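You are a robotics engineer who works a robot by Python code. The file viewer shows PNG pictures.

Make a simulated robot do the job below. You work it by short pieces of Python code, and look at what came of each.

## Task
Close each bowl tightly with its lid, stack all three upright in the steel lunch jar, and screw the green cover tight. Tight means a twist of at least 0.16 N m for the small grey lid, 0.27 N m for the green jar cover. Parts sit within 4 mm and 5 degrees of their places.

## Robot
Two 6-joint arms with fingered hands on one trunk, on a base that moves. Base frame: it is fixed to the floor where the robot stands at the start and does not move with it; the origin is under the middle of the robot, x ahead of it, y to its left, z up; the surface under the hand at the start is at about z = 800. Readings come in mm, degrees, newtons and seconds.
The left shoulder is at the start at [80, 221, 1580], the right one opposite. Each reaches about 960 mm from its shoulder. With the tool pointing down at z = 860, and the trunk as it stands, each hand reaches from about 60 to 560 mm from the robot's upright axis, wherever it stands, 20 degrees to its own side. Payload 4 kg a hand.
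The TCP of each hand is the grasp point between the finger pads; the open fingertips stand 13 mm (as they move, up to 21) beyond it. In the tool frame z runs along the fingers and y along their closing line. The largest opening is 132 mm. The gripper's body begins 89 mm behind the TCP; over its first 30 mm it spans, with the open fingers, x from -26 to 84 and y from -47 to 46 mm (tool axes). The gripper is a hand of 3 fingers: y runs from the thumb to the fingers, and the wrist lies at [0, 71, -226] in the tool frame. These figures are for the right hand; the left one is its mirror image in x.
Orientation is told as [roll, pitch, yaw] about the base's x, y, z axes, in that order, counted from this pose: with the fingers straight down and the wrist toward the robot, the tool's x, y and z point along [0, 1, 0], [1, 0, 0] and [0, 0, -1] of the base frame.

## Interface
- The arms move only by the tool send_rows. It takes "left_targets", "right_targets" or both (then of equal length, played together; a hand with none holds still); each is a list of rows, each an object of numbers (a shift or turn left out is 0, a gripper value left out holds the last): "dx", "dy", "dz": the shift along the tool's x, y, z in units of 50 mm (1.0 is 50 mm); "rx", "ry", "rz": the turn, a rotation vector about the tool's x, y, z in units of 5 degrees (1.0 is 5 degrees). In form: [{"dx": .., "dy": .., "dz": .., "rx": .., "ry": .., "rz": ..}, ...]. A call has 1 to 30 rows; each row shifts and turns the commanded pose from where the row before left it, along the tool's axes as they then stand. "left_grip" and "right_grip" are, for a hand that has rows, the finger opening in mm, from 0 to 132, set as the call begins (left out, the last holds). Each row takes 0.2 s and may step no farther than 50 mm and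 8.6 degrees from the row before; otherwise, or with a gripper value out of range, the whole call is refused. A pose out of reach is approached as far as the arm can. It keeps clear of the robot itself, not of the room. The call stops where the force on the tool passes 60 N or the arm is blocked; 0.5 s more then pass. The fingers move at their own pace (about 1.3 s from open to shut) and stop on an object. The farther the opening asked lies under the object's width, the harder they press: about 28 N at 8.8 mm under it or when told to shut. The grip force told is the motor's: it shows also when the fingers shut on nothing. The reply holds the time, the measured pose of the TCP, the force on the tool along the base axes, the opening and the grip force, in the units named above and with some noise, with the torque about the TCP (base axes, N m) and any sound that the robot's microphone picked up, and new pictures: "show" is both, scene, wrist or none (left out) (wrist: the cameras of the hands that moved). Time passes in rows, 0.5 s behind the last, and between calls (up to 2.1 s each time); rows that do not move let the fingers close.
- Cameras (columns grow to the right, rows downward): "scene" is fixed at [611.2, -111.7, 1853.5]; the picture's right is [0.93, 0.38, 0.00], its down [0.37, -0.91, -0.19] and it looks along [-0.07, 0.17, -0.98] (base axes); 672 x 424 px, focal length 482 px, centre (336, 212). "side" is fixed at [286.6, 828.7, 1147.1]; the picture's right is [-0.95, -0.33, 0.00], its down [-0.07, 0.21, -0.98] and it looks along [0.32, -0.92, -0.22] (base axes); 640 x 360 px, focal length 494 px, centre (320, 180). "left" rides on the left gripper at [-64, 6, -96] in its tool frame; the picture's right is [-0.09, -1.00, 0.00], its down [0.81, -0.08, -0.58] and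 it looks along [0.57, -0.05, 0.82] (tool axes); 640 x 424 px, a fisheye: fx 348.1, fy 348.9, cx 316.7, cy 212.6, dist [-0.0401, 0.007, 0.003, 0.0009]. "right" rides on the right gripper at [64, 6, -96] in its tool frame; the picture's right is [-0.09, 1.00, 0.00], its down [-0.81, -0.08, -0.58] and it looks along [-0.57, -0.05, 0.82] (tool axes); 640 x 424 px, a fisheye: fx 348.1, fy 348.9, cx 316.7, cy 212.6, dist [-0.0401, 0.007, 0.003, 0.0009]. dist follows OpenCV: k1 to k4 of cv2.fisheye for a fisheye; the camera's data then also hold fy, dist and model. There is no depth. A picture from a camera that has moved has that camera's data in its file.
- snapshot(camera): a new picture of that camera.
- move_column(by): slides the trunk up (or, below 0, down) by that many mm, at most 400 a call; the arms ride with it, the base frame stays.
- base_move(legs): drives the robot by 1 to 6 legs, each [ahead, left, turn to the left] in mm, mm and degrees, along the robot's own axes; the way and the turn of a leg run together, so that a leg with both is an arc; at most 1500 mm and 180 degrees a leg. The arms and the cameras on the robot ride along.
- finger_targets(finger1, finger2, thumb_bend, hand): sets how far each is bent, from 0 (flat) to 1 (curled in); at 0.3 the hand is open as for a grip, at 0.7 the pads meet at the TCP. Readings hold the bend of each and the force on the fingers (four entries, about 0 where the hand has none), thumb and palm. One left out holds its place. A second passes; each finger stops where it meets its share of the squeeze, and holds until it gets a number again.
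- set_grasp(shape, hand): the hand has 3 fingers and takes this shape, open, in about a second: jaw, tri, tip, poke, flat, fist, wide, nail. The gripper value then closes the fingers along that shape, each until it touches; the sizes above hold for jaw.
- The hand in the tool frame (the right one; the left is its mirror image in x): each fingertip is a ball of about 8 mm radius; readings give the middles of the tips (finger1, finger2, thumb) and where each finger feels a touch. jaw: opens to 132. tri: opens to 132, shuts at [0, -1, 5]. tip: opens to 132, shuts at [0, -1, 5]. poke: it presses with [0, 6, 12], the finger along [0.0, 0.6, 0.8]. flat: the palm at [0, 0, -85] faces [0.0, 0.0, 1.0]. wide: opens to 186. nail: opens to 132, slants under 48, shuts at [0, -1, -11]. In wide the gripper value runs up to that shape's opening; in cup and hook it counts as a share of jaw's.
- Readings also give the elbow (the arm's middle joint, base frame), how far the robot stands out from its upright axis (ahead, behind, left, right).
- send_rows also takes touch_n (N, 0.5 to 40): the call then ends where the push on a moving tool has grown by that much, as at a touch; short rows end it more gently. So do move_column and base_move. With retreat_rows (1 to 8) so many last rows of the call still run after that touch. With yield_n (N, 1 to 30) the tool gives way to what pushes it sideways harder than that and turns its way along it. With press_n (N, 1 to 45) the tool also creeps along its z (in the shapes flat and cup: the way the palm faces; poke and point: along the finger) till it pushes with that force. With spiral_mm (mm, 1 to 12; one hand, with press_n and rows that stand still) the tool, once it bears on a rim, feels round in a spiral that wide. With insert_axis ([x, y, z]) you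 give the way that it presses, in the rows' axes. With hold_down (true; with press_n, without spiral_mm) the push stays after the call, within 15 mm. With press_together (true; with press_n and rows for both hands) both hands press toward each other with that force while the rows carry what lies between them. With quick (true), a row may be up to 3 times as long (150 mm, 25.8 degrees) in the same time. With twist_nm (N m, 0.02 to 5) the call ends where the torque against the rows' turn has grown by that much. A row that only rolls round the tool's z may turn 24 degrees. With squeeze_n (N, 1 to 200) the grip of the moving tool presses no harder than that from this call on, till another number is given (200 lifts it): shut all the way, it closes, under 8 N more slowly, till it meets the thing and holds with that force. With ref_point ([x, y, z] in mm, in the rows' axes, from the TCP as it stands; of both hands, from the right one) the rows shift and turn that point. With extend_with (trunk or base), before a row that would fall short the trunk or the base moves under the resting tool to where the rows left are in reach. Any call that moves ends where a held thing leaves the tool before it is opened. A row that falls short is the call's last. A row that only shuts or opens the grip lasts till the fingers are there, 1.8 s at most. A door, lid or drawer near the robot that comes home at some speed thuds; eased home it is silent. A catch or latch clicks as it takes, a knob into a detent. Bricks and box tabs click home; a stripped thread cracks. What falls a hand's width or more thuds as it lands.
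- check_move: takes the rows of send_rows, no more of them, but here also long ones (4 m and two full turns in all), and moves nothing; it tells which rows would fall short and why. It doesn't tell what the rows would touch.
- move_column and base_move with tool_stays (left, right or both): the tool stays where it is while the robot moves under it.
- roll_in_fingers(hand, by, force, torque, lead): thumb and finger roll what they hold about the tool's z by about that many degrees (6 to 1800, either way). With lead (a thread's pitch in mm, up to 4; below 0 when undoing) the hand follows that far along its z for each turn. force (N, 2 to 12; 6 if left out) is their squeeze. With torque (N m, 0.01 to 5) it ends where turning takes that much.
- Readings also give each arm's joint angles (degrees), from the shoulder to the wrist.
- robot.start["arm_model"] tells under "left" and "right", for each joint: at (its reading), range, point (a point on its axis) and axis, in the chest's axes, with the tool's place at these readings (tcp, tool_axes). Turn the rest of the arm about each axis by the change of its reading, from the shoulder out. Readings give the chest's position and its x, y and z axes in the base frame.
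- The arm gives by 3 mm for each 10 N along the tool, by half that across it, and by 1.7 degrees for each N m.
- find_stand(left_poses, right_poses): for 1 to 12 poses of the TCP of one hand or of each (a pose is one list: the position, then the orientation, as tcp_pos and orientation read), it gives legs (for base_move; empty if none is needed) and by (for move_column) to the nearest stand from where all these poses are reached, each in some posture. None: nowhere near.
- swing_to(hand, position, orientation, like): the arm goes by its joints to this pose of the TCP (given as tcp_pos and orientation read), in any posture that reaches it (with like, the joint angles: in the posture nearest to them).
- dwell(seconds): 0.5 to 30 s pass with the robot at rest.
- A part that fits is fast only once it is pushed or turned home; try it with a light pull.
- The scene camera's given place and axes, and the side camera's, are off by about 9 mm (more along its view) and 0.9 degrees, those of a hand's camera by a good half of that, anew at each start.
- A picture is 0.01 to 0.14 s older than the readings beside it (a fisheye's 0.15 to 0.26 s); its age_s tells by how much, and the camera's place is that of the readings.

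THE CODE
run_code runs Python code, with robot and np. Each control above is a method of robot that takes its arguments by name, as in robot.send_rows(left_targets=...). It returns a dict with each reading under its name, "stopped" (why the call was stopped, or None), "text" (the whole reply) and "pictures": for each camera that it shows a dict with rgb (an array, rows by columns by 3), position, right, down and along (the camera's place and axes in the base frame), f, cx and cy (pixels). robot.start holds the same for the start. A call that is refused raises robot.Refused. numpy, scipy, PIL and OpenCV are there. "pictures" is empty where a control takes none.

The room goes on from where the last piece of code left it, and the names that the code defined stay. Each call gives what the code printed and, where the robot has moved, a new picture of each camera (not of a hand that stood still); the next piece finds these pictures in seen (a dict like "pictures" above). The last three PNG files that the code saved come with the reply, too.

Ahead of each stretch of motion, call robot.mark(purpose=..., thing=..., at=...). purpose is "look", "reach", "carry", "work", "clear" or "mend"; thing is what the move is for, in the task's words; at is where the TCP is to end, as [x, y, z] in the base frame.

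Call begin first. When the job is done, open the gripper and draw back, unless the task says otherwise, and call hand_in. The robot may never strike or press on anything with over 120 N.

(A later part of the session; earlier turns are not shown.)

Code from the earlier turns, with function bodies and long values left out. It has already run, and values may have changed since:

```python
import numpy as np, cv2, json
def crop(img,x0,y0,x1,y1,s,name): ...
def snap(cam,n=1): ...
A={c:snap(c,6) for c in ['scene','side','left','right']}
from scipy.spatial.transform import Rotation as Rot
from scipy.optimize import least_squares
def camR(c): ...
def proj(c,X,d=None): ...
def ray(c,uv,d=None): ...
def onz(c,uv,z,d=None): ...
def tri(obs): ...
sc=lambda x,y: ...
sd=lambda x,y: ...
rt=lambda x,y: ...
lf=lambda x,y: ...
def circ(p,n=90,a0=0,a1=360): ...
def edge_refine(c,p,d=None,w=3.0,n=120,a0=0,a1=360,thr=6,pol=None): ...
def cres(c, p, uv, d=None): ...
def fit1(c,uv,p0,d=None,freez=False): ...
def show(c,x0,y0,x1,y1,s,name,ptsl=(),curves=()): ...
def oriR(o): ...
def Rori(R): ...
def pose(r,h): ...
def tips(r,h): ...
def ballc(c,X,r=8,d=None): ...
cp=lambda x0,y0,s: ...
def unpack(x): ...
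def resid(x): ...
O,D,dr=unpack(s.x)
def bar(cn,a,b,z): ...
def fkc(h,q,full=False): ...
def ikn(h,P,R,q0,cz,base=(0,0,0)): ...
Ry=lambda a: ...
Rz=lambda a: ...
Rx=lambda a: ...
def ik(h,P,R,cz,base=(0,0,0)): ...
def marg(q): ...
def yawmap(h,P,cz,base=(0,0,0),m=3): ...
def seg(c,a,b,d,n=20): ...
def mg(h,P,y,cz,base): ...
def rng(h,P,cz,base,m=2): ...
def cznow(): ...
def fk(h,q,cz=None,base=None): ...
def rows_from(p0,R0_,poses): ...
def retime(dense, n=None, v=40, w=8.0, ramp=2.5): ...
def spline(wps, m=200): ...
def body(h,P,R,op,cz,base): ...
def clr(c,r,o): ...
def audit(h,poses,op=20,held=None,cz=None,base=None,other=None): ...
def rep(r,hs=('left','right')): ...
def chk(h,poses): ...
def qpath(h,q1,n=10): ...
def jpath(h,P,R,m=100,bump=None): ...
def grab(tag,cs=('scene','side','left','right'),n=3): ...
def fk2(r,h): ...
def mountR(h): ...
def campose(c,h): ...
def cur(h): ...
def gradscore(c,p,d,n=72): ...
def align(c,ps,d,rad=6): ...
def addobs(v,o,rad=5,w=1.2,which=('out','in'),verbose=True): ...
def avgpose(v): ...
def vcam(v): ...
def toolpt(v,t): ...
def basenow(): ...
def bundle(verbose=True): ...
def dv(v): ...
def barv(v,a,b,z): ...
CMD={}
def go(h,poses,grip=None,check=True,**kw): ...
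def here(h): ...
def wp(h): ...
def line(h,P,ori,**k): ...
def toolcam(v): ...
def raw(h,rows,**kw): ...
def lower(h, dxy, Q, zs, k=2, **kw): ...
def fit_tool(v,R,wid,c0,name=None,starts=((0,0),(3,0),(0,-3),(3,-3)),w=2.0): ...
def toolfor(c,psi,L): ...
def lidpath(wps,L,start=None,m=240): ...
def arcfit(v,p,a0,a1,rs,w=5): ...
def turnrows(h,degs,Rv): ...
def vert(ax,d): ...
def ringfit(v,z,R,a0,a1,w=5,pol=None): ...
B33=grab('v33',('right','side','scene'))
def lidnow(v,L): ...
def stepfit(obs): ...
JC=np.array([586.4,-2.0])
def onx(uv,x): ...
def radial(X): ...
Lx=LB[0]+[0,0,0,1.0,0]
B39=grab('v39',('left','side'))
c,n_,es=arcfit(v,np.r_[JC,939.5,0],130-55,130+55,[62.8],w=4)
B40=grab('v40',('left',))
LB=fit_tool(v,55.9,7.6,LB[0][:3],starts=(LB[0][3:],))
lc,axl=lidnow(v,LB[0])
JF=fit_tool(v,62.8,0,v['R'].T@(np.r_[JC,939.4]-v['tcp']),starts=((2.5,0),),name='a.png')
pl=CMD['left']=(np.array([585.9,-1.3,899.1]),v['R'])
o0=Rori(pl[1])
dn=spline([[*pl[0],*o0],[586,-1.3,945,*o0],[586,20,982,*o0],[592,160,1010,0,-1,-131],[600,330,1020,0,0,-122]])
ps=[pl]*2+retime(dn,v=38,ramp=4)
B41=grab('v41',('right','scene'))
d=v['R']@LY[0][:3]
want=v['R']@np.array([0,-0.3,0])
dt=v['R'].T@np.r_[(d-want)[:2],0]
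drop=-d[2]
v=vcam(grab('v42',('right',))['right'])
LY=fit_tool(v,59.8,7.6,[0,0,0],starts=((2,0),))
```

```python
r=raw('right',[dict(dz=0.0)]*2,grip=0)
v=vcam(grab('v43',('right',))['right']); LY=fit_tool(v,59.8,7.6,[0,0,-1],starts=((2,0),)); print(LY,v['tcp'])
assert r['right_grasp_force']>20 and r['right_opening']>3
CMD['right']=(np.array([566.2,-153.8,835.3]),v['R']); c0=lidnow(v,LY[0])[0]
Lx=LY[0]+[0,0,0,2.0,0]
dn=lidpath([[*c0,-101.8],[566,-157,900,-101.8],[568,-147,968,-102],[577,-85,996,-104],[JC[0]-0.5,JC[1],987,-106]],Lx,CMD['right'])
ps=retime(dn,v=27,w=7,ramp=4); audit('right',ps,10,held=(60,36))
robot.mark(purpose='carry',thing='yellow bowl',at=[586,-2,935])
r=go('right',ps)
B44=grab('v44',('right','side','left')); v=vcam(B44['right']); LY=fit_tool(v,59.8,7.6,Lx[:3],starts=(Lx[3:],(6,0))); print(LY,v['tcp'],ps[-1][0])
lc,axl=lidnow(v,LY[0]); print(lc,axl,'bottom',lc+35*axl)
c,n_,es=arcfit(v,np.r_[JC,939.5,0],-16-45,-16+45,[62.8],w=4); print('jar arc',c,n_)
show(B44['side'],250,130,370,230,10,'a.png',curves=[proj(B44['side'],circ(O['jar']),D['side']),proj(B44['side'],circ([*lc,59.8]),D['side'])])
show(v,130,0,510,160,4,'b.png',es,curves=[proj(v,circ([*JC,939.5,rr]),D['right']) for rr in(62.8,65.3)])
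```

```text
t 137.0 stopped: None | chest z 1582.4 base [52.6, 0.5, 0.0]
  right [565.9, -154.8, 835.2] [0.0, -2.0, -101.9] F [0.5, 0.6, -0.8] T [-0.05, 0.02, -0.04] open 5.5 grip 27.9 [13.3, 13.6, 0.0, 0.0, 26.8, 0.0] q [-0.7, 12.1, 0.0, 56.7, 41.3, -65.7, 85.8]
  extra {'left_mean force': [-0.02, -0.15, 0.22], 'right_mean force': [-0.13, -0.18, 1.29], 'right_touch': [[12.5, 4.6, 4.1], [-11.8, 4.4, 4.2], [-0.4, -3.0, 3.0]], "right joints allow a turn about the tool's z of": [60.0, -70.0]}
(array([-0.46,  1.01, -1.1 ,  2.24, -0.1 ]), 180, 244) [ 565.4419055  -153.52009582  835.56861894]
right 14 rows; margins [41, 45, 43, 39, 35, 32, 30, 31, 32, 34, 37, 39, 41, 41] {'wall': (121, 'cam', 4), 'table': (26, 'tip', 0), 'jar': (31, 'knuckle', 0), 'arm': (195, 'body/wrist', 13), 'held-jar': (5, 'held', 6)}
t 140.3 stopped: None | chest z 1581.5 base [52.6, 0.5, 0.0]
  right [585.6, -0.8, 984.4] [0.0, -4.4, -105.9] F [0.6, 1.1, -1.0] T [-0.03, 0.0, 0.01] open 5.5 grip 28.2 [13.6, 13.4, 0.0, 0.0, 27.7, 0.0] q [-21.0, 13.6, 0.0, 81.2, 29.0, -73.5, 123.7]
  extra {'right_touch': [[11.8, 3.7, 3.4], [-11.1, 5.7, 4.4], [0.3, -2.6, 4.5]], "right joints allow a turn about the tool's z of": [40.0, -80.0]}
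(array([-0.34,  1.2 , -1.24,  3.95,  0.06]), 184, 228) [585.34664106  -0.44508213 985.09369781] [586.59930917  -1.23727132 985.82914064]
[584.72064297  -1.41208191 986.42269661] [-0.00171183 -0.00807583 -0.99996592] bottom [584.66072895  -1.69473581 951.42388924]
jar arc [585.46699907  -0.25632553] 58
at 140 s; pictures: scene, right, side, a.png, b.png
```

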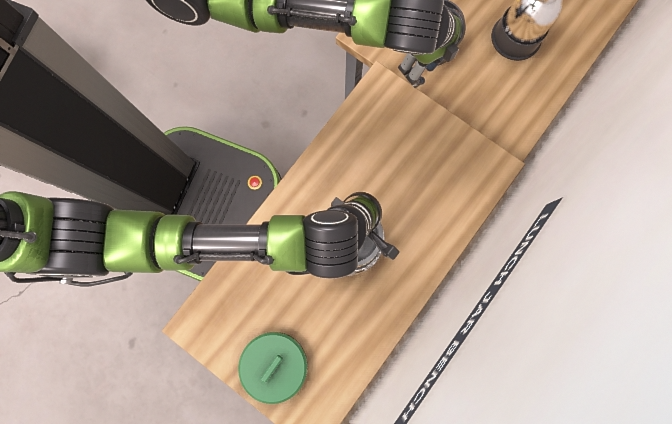

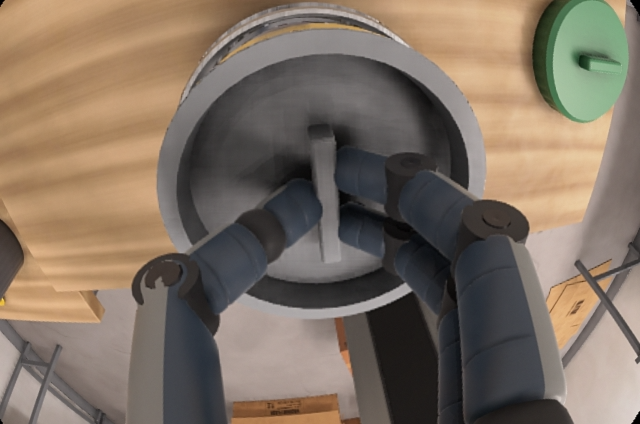

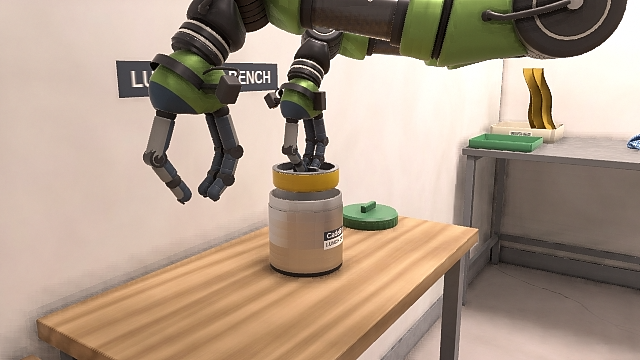

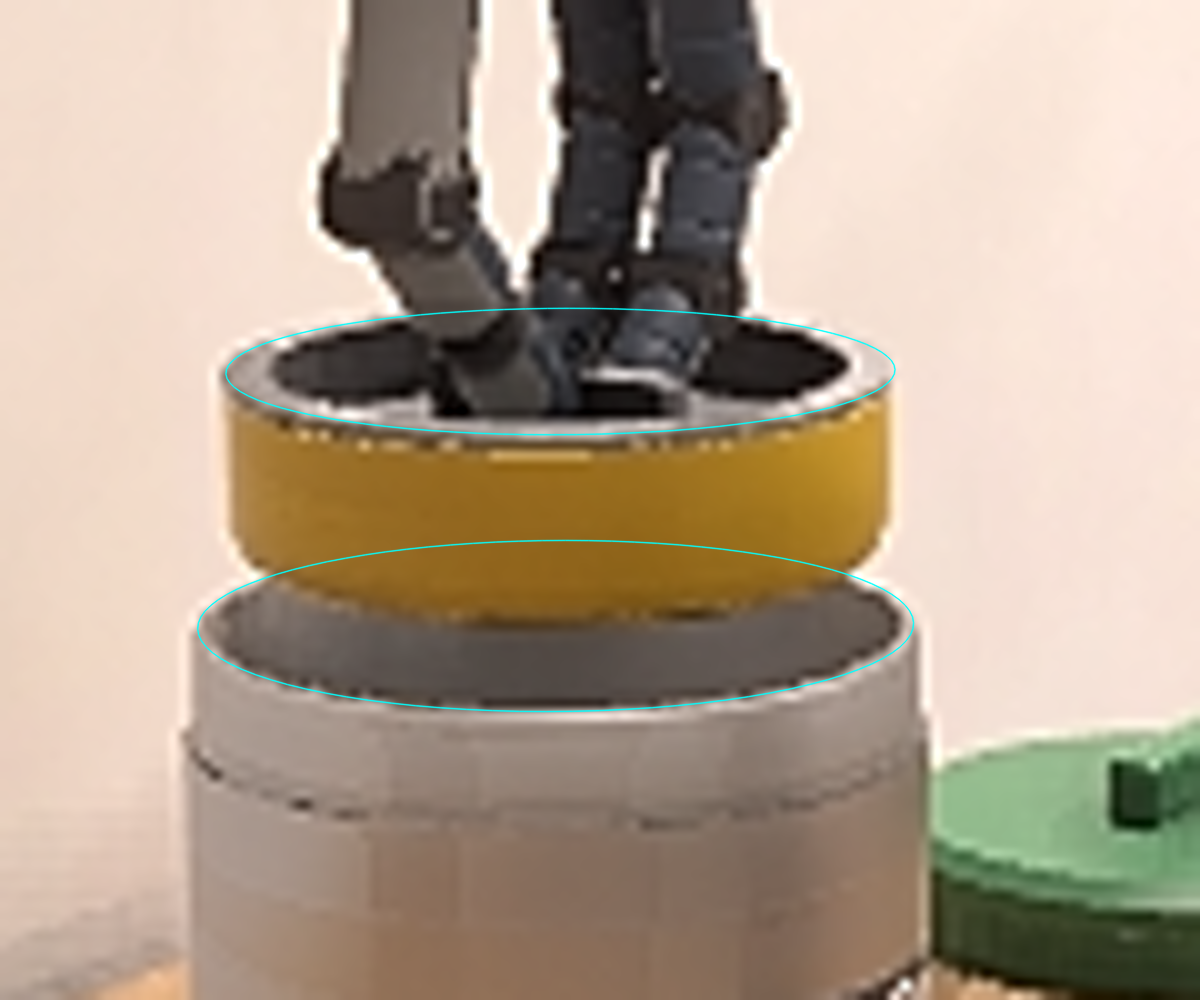

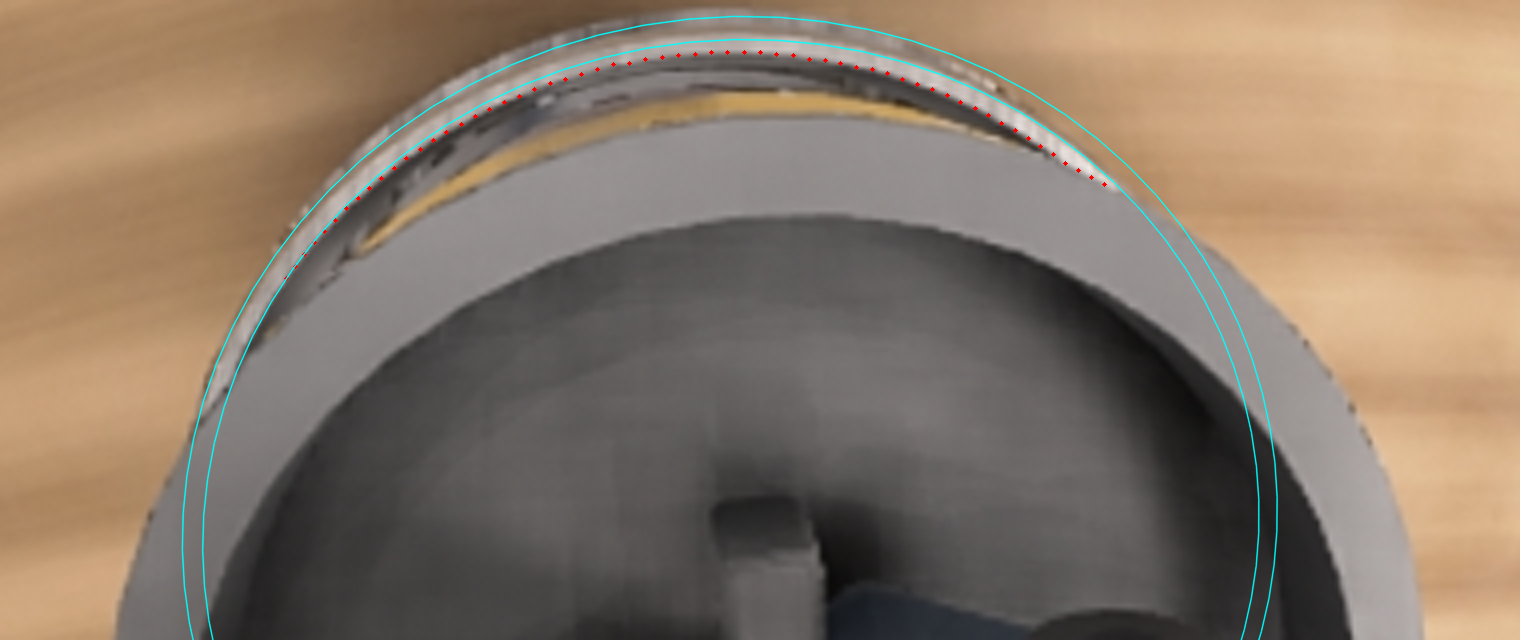

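```python
dt=v['R'].T@np.array([0.8,0.8,0])
r=lower('right',dt[:2],[0.2,0,0],[3,4]+[5]*7+[3]+[2]*7,touch_n=3)
B45=grab('v45',('right','side')); v=vcam(B45['right']); LY=fit_tool(v,59.8,7.6,LY[0][:3],starts=(LY[0][3:],),name='a.png'); print(LY,v['tcp'])
lc,axl=lidnow(v,LY[0]); print(lc,axl,'bottom',lc+35.5*axl)
JF=fit_tool(v,62.8,0,v['R'].T@(np.r_[JC,939.4]-v['tcp']),starts=((4,0),)); print(JF,lidnow(v,JF[0]))
crop(B44['side']['rgb'],335,195,410,240,16,'b.png')
crop(B41['right']['rgb'],450,0,640,260,4,'c.png')
```

```text
t 144.0 stopped: stopped in row 16 (right hand): the force on the tool changed by as much as was asked; the commanded pose now lies on the row's line, as far along as the tool got | chest z 1581.5 base [52.6, 0.5, 0.0]
  right [587.0, 0.0, 934.8] [0.1, -4.3, -105.9] F [-0.3, -0.3, -0.8] T [0.05, 0.03, 0.01] open 5.5 grip 27.9 [14.0, 13.9, 0.0, 0.0, 28.8, 0.1] q [-21.0, 14.8, 0.0, 71.0, 30.7, -65.7, 118.9]
  extra {'right_touch': [[11.5, 5.5, 4.2], [-10.8, 4.7, 3.9], [-0.4, -4.7, 3.6]], "right joints allow a turn about the tool's z of": [40.0, -110.0], 'stopped in row 16 (right hand)': "the force on the tool changed by as much as was asked; the commanded pose now lies on the row's line, as far along as the tool got"}
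(array([-0.42,  1.22, -0.94,  4.21, -0.23]), 159, 242) [586.84560564   0.12834707 934.72673761]
[586.12668775  -0.85838036 935.75529294] [-0.00301757 -0.00106049 -0.99999488] bottom [586.01956387  -0.89602781 900.25547453]
(array([-0.09,  3.07, -4.35,  4.28,  0.06]), 106, 114) (array([586.00470794,  -2.47484796, 939.29530048]), array([ 0.00218049, -0.00126966, -0.99999682]))
at 144 s; pictures: scene, right, side, a.png, b.png, c.png
```

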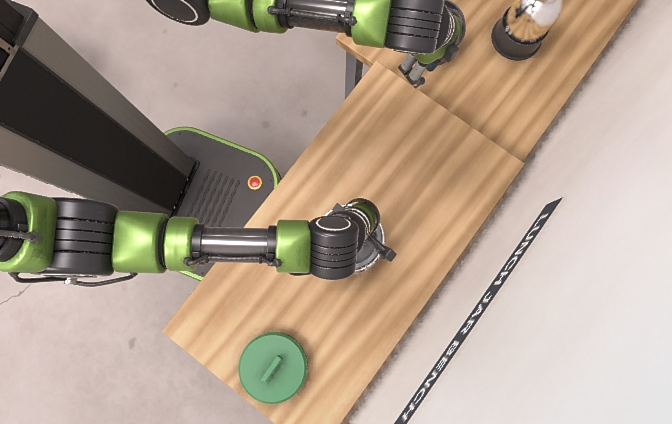

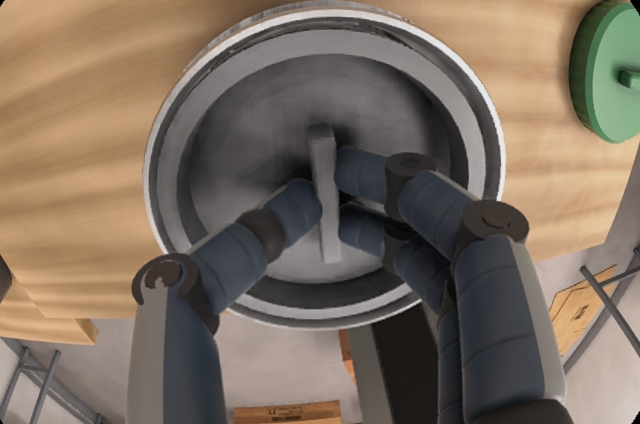

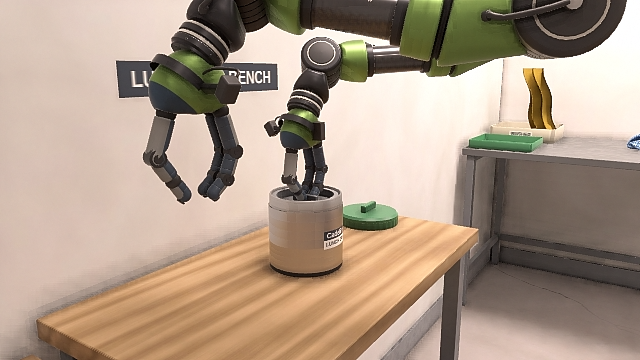

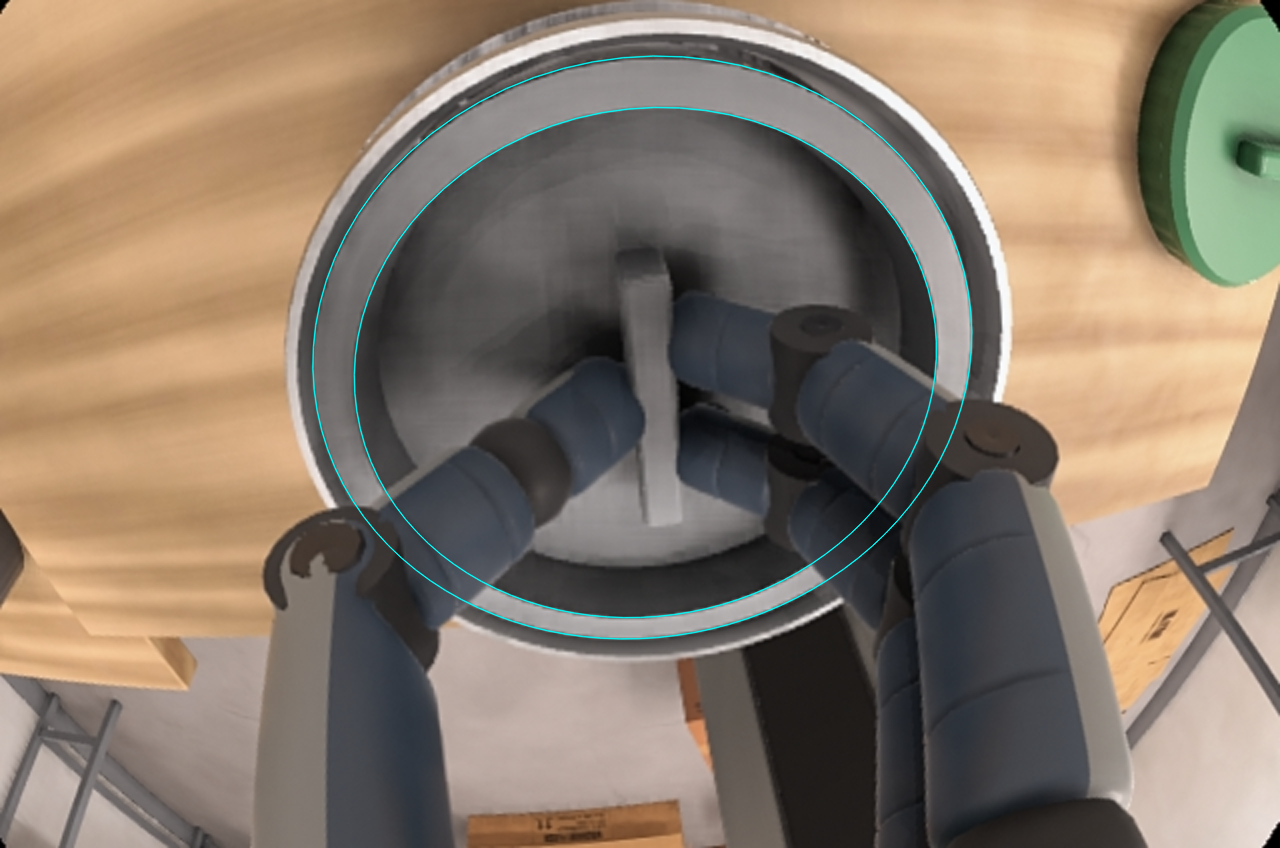

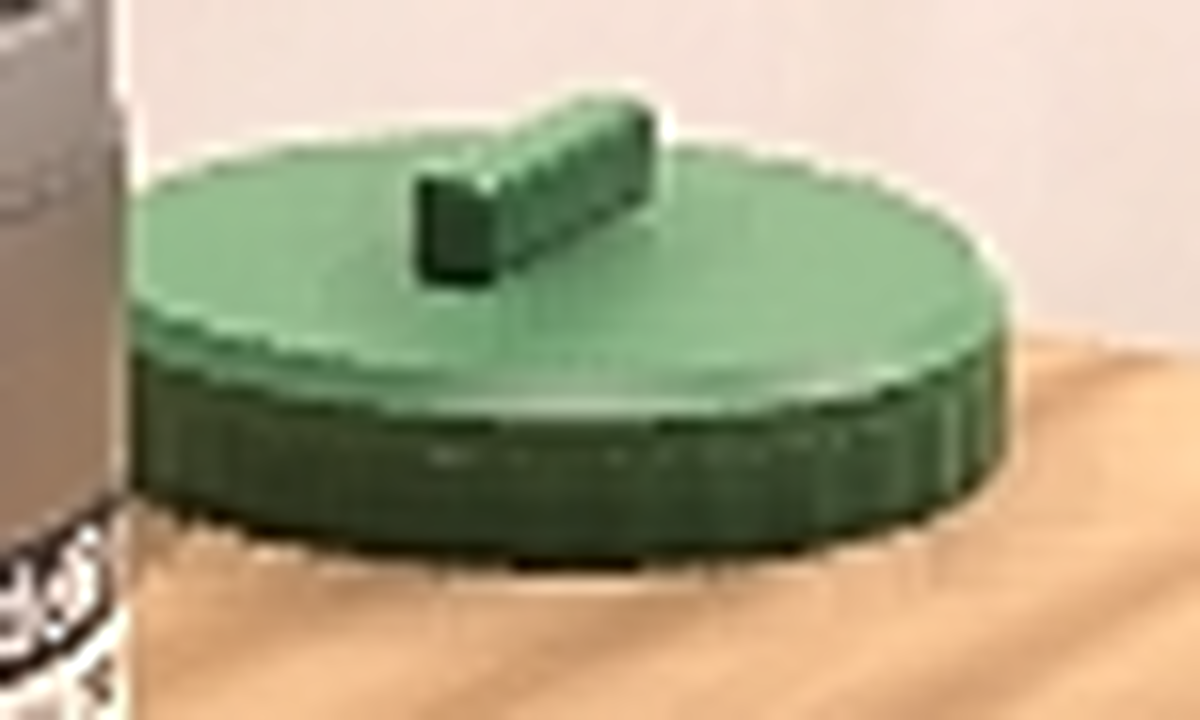

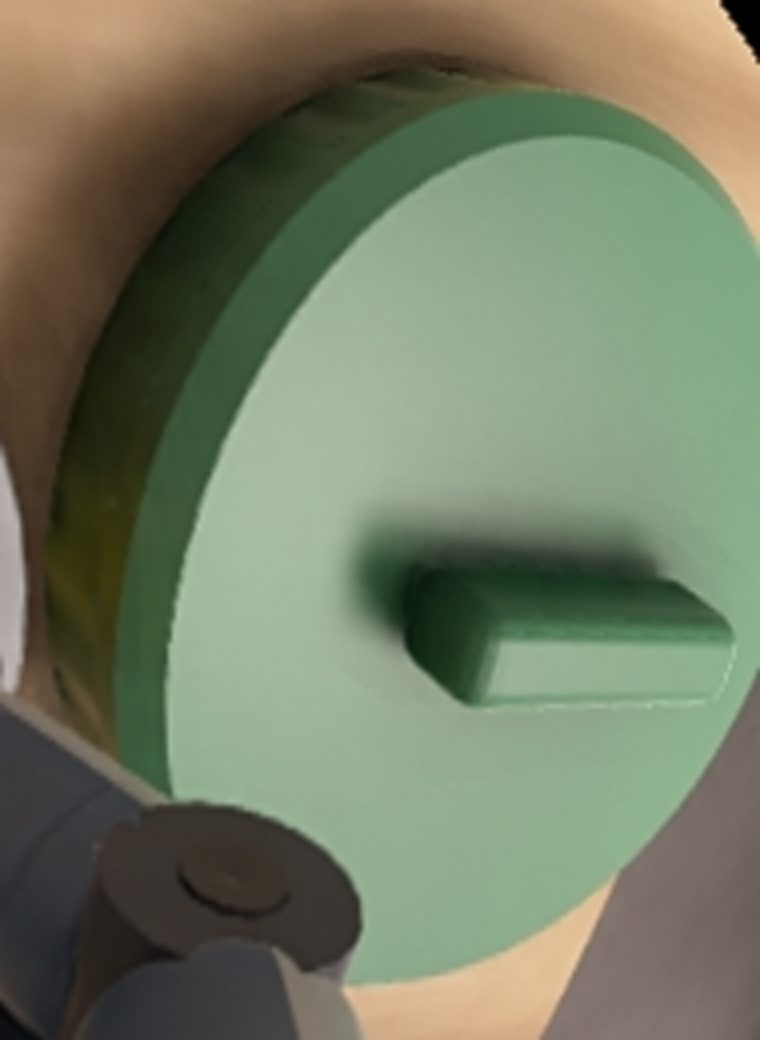

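```python
pr=CMD['right']=(np.array([586.8,-0.1,934.8]),v['R']); o0=Rori(pr[1])
addobs(B41['right'],'green',rad=3,w=1.5); addobs(B44['right'],'green',rad=3,w=1.2); addobs(B33['right'],'green',rad=3,w=1.2)
bundle(verbose=False); G=O['green']; print(G)
f=cp(450,0,4); print(barv(B41['right'],f(490,669),f(726,667),845),barv(A['right'],rt(766,768),rt(767,929),845))
yG=-15.0; Lg=np.array([0,-0.4,0,3.0,0]); PG,RG=toolfor([G[0],G[1],870],yG,Lg); oG=Rori(RG)
dn=spline([[*pr[0],*o0],[586.5,-2,962,*o0],[575,-90,968,0,-3.5,-85],[548,-230,915,0,-3,-42],[PG[0]+1,PG[1]+6,882,*oG],[*PG,*oG]])
ps=[pr]*2+retime(dn,v=36,w=8,ramp=3.5); audit('right',ps[4:],26)
for z in(968,958): print(z,[(y,(lambda s:s[0][0][[3,4,5,6]].round(0).astype(int).tolist() if s else None)(ik('right',*toolfor([*JC,z],y,Lg+[0,0,0,1,0]),cznow(),basenow()))) for y in(-150,-140,0,25,50,180,190,200)])
robot.mark(purpose='reach',thing='green cover',at=[534,-299,844])
r=go('right',ps,grip=26)
B46=grab('v46',('right','scene')); v=vcam(B46['right']); LG=fit_tool(v,66,0,[0,-2,41],starts=((3,0),),name='a.png'); print(LG,v['tcp'])
show(B46['scene'],305,195,395,285,8,'b.png',curves=[proj(B46['scene'],circ([586.2,-2.1,z,rr]),D['scene']) for z,rr in((939.4,64.7),(935.7,52.2))])
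```

```text
v41 right green  out:75 [ 533.5 -298.5  828.6   65.6]
v44 right green  out:92 [ 533.7 -295.5  828.6   65.7]
v33 right green  out:63 [ 534.7 -298.4  828.6   65.9]
cost 132.4
[ 533.73405499 -298.93338988  828.41600029   66.03555792]
(array([ 533.1, -300.1,  845. ]), 54.8, -103.5) (array([ 534.2, -299.8,  845. ]), 53.5, -105.0)
right 14 rows; margins [38, 32, 25, 19, 14, 10, 6, 4, 2, 1, 1, 1, 3, 5] {'wall': (81, 'wrist', 13), 'table': (54, 'tip', 13), 'jar': (12, 'tip', 0), 'arm': (230, 'body/wrist', 0)}
968 [(-150, [81, 4, -57, 174]), (-140, [81, 11, -58, 161]), (0, [52, 15, -116, 26]), (25, [50, 0, -118, 1]), (50, [52, -14, -116, -25]), (180, [80, -19, -61, -147]), (190, [81, -12, -58, -159]), (200, [81, -4, -57, -173])]
958 [(-150, [80, 4, -55, 174]), (-140, [79, 11, -56, 160]), (0, [49, 15, -114, 25]), (25, [47, 0, -116, 0]), (50, [49, -14, -114, -24]), (180, [78, -19, -59, -146]), (190, [79, -12, -57, -159]), (200, [79, -4, -55, -172])]
t 148.9 stopped: None | chest z 1582.1 base [52.6, 0.5, 0.0]
  right [534.8, -298.7, 868.6] [0.5, -3.0, -15.0] F [0.1, 0.2, -0.1] T [0.02, 0.0, -0.02] open 26.8 grip 0.0 [0.0, 0.0, 0.1, 0.0, 0.0, 0.1] q [11.8, 18.4, 0.0, 53.9, 2.5, -109.2, 3.0]
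  extra {"right joints allow a turn about the tool's z of": [170.0, -180.0]}
(array([-2.57, -1.9 , 37.91,  4.52,  3.61]), 67, 102) [ 534.66529558 -299.07714096  868.68880465]
at 149 s; pictures: scene, right, side, a.png, b.png
```

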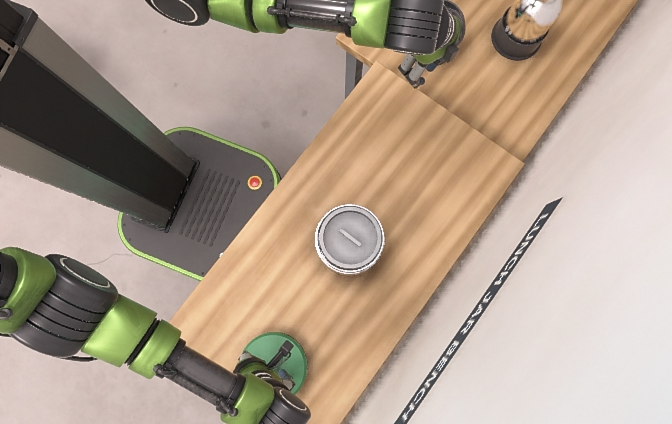

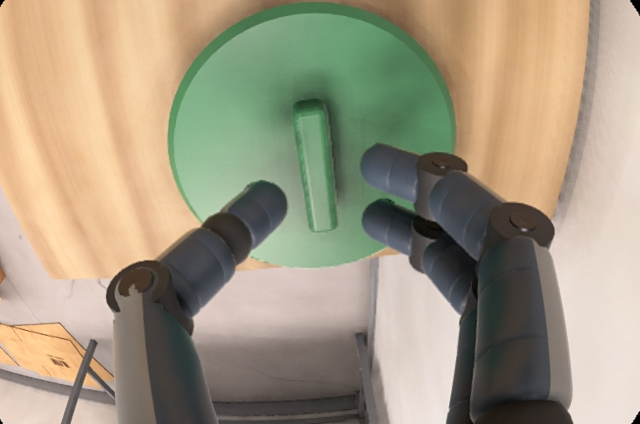

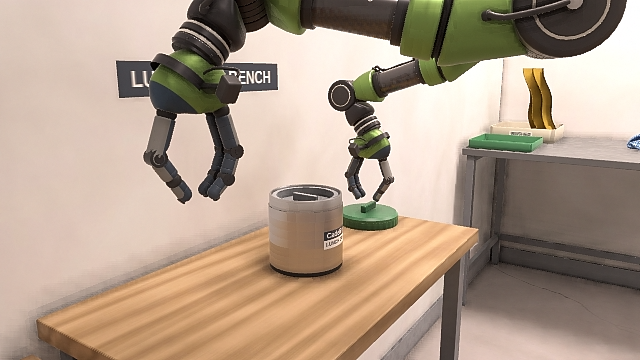

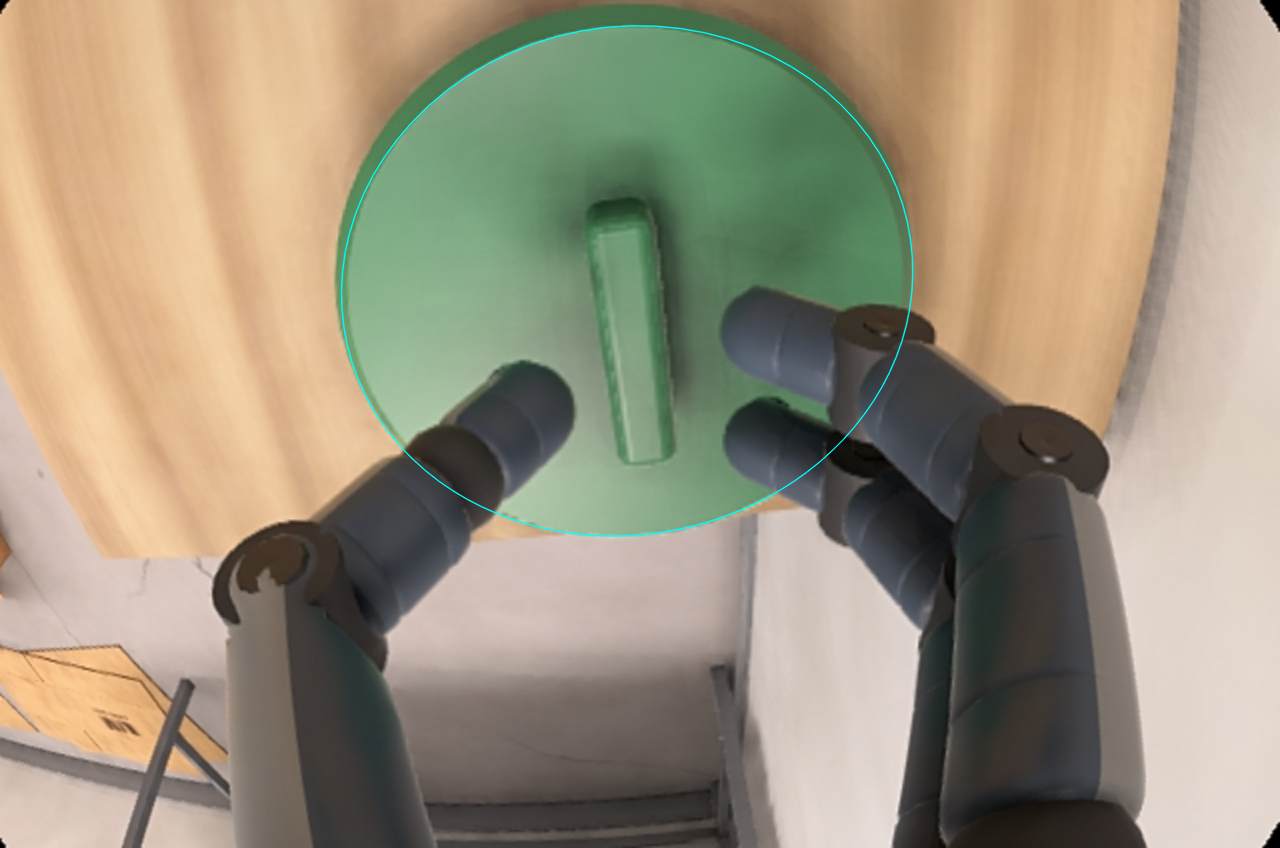

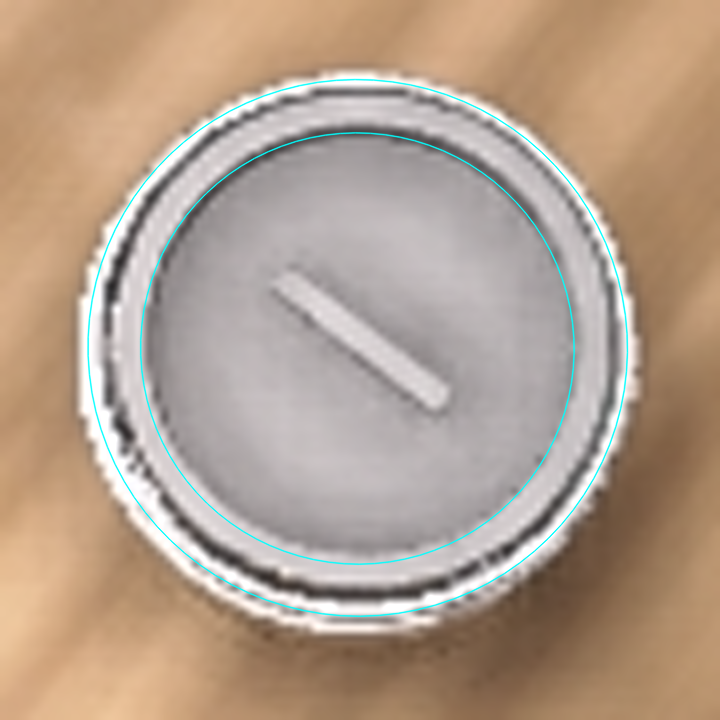

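```python
def fit_cover(v,x0,name=None,dims=(66,71.2,5.2),freed=False,fixtilt=False):
    q=toolcam(v); d=D[v['cam']]
    def cam(x):
        Q=Rot.from_rotvec([x[3],x[4],0],degrees=True).as_matrix(); c=dict(q)
        c.update(position=Q.T@(q['position']-x[:3]),right=Q.T@q['right'],down=Q.T@q['down'],along=Q.T@q['along']); return c
    x=np.r_[x0,dims[1:]].astype(float)
    cs=lambda x:[(np.array([0,0,0,dims[0]]),-100,100),(np.array([0,0,x[6],x[5]]),-100,100),(np.array([0,0,x[6],x[5]]),155,205)]
    for ww,fs in((3,1.),(2.5,.6),(1.6,.4)):
        es=[edge_refine(cam(x),p,d,w=ww,n=100 if a1-a0>100 else 25,a0=a0,a1=a1,thr=5) for p,a0,a1 in cs(x)]
        fn=lambda y:np.r_[np.concatenate([cres(cam(y),c[0],e,d) for c,e in zip(cs(y),es) if len(e)]),(y[3:5]-x0[3:5])/(.02 if fixtilt else 10),(y[5:]-dims[1:])/(2 if freed else .01)]
        s=least_squares(fn,x,loss='cauchy',f_scale=fs,max_nfev=30); x=s.x
    if name: show(v,0,0,640,424,2,name,es,curves=[proj(cam(x),circ(c[0]),d) for c in cs(x)[:2]])
    return x.round(2),int((np.abs(s.fun)<.6).sum()),len(s.fun)
c0=v['R'].T@(G[:3]-v['tcp']); tl=Rot.from_matrix(v['R'].T@oriR([0,0,-15])).as_rotvec(degrees=True); print(c0,tl)
LG=fit_cover(v,np.r_[c0,tl[:2]],name='a.png',freed=True,fixtilt=True); print(LG); GD=(66,*LG[0][5:])
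print(fit_cover(v,LG[0][:5],dims=GD))
b0=basenow(); print(b0,cznow())
for dx in(0,-15,-25,-35,-45):
  for tilt in(2,5):
    out=[]
    for z in(966,960,952):
        qs=[ik('right',*toolfor([*JC,z],y,np.array([0,0,0,tilt,0])),1586,(b0[0]+dx,b0[1],b0[2])) for y in range(-20,70,10)]
        out.append(None if not all(qs) else (round(min(s[0][0][3] for s in qs)),round(min(s[0][0][5] for s in qs))))
    print(dx,tilt,out)
```

```text
[-0.44853953 -3.01703586 40.16818332] [ 2.96270177 -0.49419504  0.0181075 ]
(array([ 1.86, -3.05, 37.47,  2.96, -0.49, 69.28,  4.01]), 121, 145)
(array([ 1.87, -2.99, 37.46,  3.12, -0.51, 69.28,  4.01]), 123, 144)
(np.float64(47.0), np.float64(-0.19999999999999996), np.float64(0.0)) 1582.1
0 2 [(44, -117), (42, -115), (39, -113)]
0 5 [(50, -116), (49, -115), (46, -113)]
-15 2 [(37, -113), (34, -112), (30, -109)]
-15 5 [(44, -114), (42, -112), (39, -110)]
-25 2 [(30, -110), (27, -108), (19, -105)]
-25 5 [(40, -112), (37, -110), (34, -108)]
-35 2 [(19, -106), None, None]
-35 5 [(34, -109), (31, -107), (26, -104)]
-45 2 [None, None, None]
-45 5 [(26, -106), (21, -103), None]
at 149 s; pictures: a.png
```

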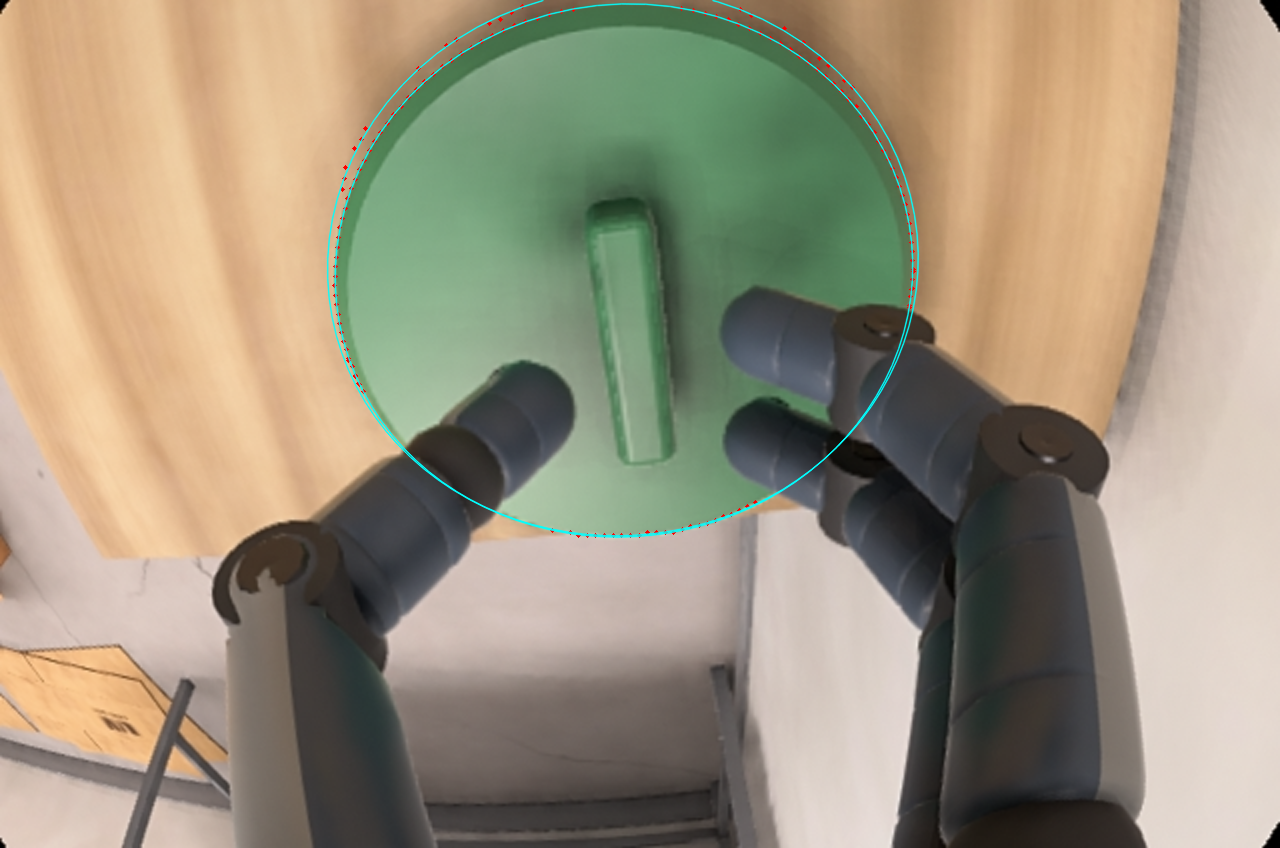

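```python
def fit_cover(v,x0,name=None,dims=(66,71.2,5.2),freed=False,fixtilt=False):
    q=toolcam(v); d=D[v['cam']]; im=v['f32']
    gr=(im[...,1]-im[...,0])/(im.sum(2)+30)*600; gimg=np.dstack([gr,gr*0,gr*0]).astype(np.float32)
    def cam(x,g=False):
        Q=Rot.from_rotvec([x[3],x[4],0],degrees=True).as_matrix(); c=dict(q)
        if g: c['f32']=gimg
        c.update(position=Q.T@(q['position']-x[:3]),right=Q.T@q['right'],down=Q.T@q['down'],along=Q.T@q['along']); return c
    x=np.r_[x0,dims[1:]].astype(float); x0=np.array(x0,float)
    cs=lambda x:[(np.array([0,0,0,dims[0]]),-95,95),(np.array([0,0,x[6],x[5]]),-95,95),(np.array([0,0,x[6],x[5]]),155,205)]
    for ww,fs in((7,1.5),(3,.6),(1.6,.4)):
        es=[edge_refine(cam(x,i>0),p,d,w=ww,n=100 if a1-a0>100 else 25,a0=a0,a1=a1,thr=3,pol=[-1,0,0] if i else [-.6,-.6,-.6]) for i,(p,a0,a1) in enumerate(cs(x))]
        fn=lambda y:np.r_[np.concatenate([cres(cam(y),c[0],e,d) for c,e in zip(cs(y),es) if len(e)]),(y[3:5]-x0[3:5])/(.02 if fixtilt else 10),(y[5:]-dims[1:])/(2 if freed else .01)]
        s=least_squares(fn,x,loss='cauchy',f_scale=fs,max_nfev=40); x=s.x
    if name: show(v,0,0,640,424,2,name,es,curves=[proj(cam(x),circ(c[0]),d) for c in cs(x)[:2]])
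    return x.round(2),int((np.abs(s.fun)<.6).sum()),len(s.fun)
LG=fit_cover(v,np.r_[c0,tl[:2]],name='a.png',freed=True,fixtilt=True); print(LG); GD=(66,*LG[0][5:])
print(fit_cover(v,LG[0][:5],dims=GD))
f=cp(0,0,2); print(barv(v,f(619,231),f(645,462),845))
```

```text
(array([-2.94, -3.19, 42.67,  2.96, -0.49, 70.86,  5.44]), 220, 221)
(array([-2.94, -3.18, 42.65,  2.98, -0.47, 70.86,  5.44]), 220, 221)
(array([ 532.9, -300.2,  845. ]), 53.7, -104.6)
at 149 s; pictures: a.png
```

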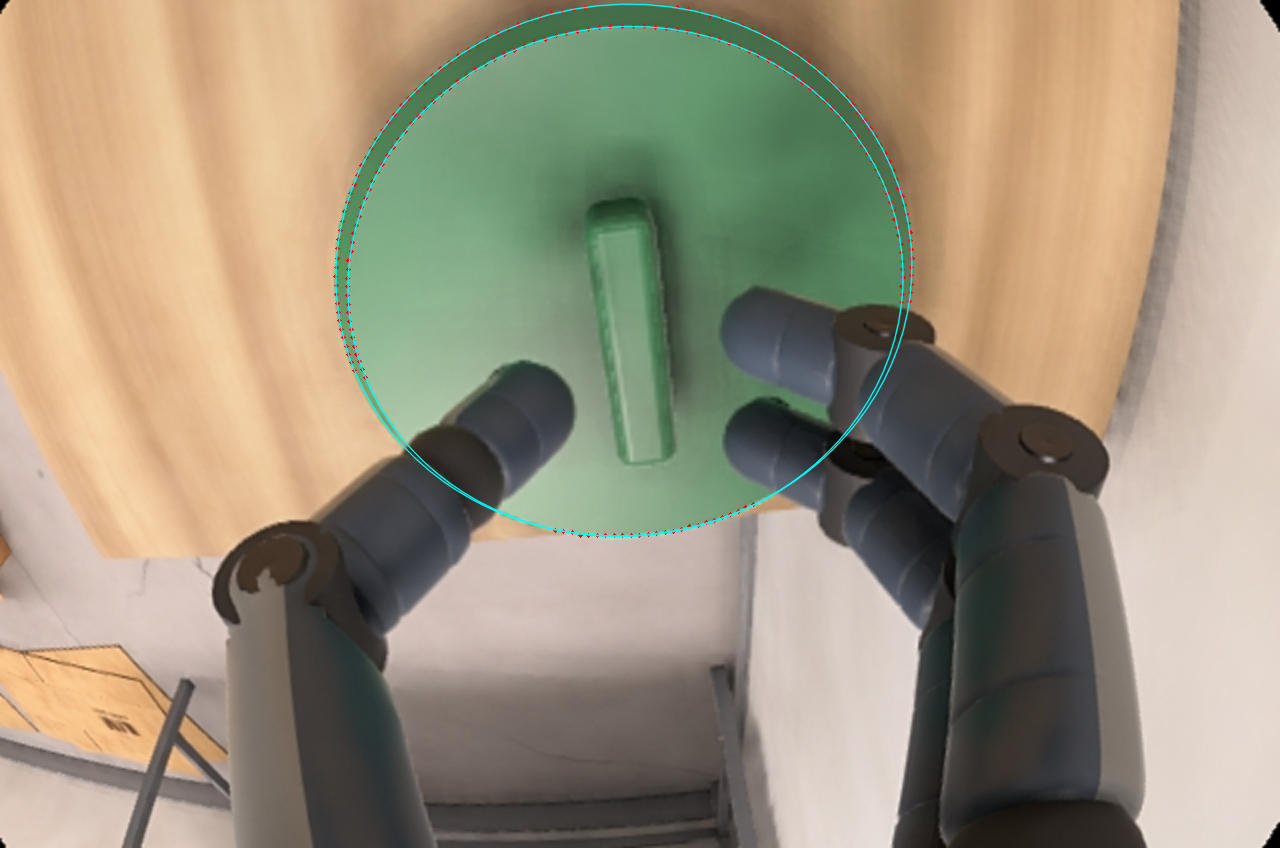

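```python
robot.mark(purpose='reach',thing='green cover',at=[533,-301,843])
r=lower('right',[-2.0,-1.2],[0,0.4,0],[5,6,6,3]+[1.3]*9,touch_n=3)
B47=grab('v47',('right',)); v=vcam(B47['right']); LG=fit_cover(v,[-0.5,-0.8,17.5,3,-0.1],dims=GD,name='a.png'); print(LG,v['tcp'])
if r['stopped'] and r.get('right_touch'):
    r=raw('right',[dict(dz=0.0)]*2,grip=0)
    B48=grab('v48',('right',)); v=vcam(B48['right']); LG=fit_cover(v,LG[0][:5],dims=GD); print(LG,v['tcp'],r['right_fingertips'])
```

```text
t 151.6 stopped: stopped in row 10 (right hand): the force on the tool changed by as much as was asked; the commanded pose now lies on the row's line, as far along as the tool got | chest z 1582.0 base [52.6, 0.5, 0.0]
  right [533.4, -300.9, 842.8] [0.5, -3.0, -15.1] F [0.6, 0.7, 1.6] T [0.03, 0.04, -0.01] open 25.9 grip 0.1 [0.0, 0.0, 0.0, 0.0, 1.8, 0.0] q [12.0, 20.8, 0.0, 45.9, 2.3, -103.6, 2.7]
  extra {'right_touch': [None, None, [-2.6, -23.9, 15.1]], "right joints allow a turn about the tool's z of": [170.0, -180.0], 'stopped in row 10 (right hand)': "the force on the tool changed by as much as was asked; the commanded pose now lies on the row's line, as far along as the tool got"}
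(array([ 1.5 , -0.05, 15.01,  2.88, -0.66, 70.86,  5.44]), 176, 177) [ 532.71256524 -300.70442841  843.7336417 ]
t 153.9 stopped: None | chest z 1582.0 base [52.6, 0.5, 0.0]
  right [533.0, -300.7, 843.4] [0.4, -3.1, -15.1] F [-0.9, 0.0, 0.3] T [-0.04, -0.04, -0.01] open 11.1 grip 27.7 [13.5, 13.4, 0.0, 0.1, 26.9, 0.0] q [12.0, 20.5, 0.0, 46.4, 2.3, -103.6, 2.8]
  extra {'left_mean force': [-0.08, -0.13, 0.06], 'right_mean force': [-0.25, 0.06, 0.84], 'right_touch': [[10.2, 8.2, 4.0], [-12.2, 9.4, 3.9], [-0.2, -5.7, 3.2]], "right joints allow a turn about the tool's z of": [170.0, -180.0]}
(array([ 1.89,  0.74, 13.96,  4.08, -0.68, 70.86,  5.44]), 169, 170) [ 532.54042379 -300.51173257  844.23713642] [[11.7, 12.8, 5.7], [-12.5, 13.7, 4.2], [0.2, -11.1, 2.3]]
at 154 s; pictures: scene, right, side, a.png
```

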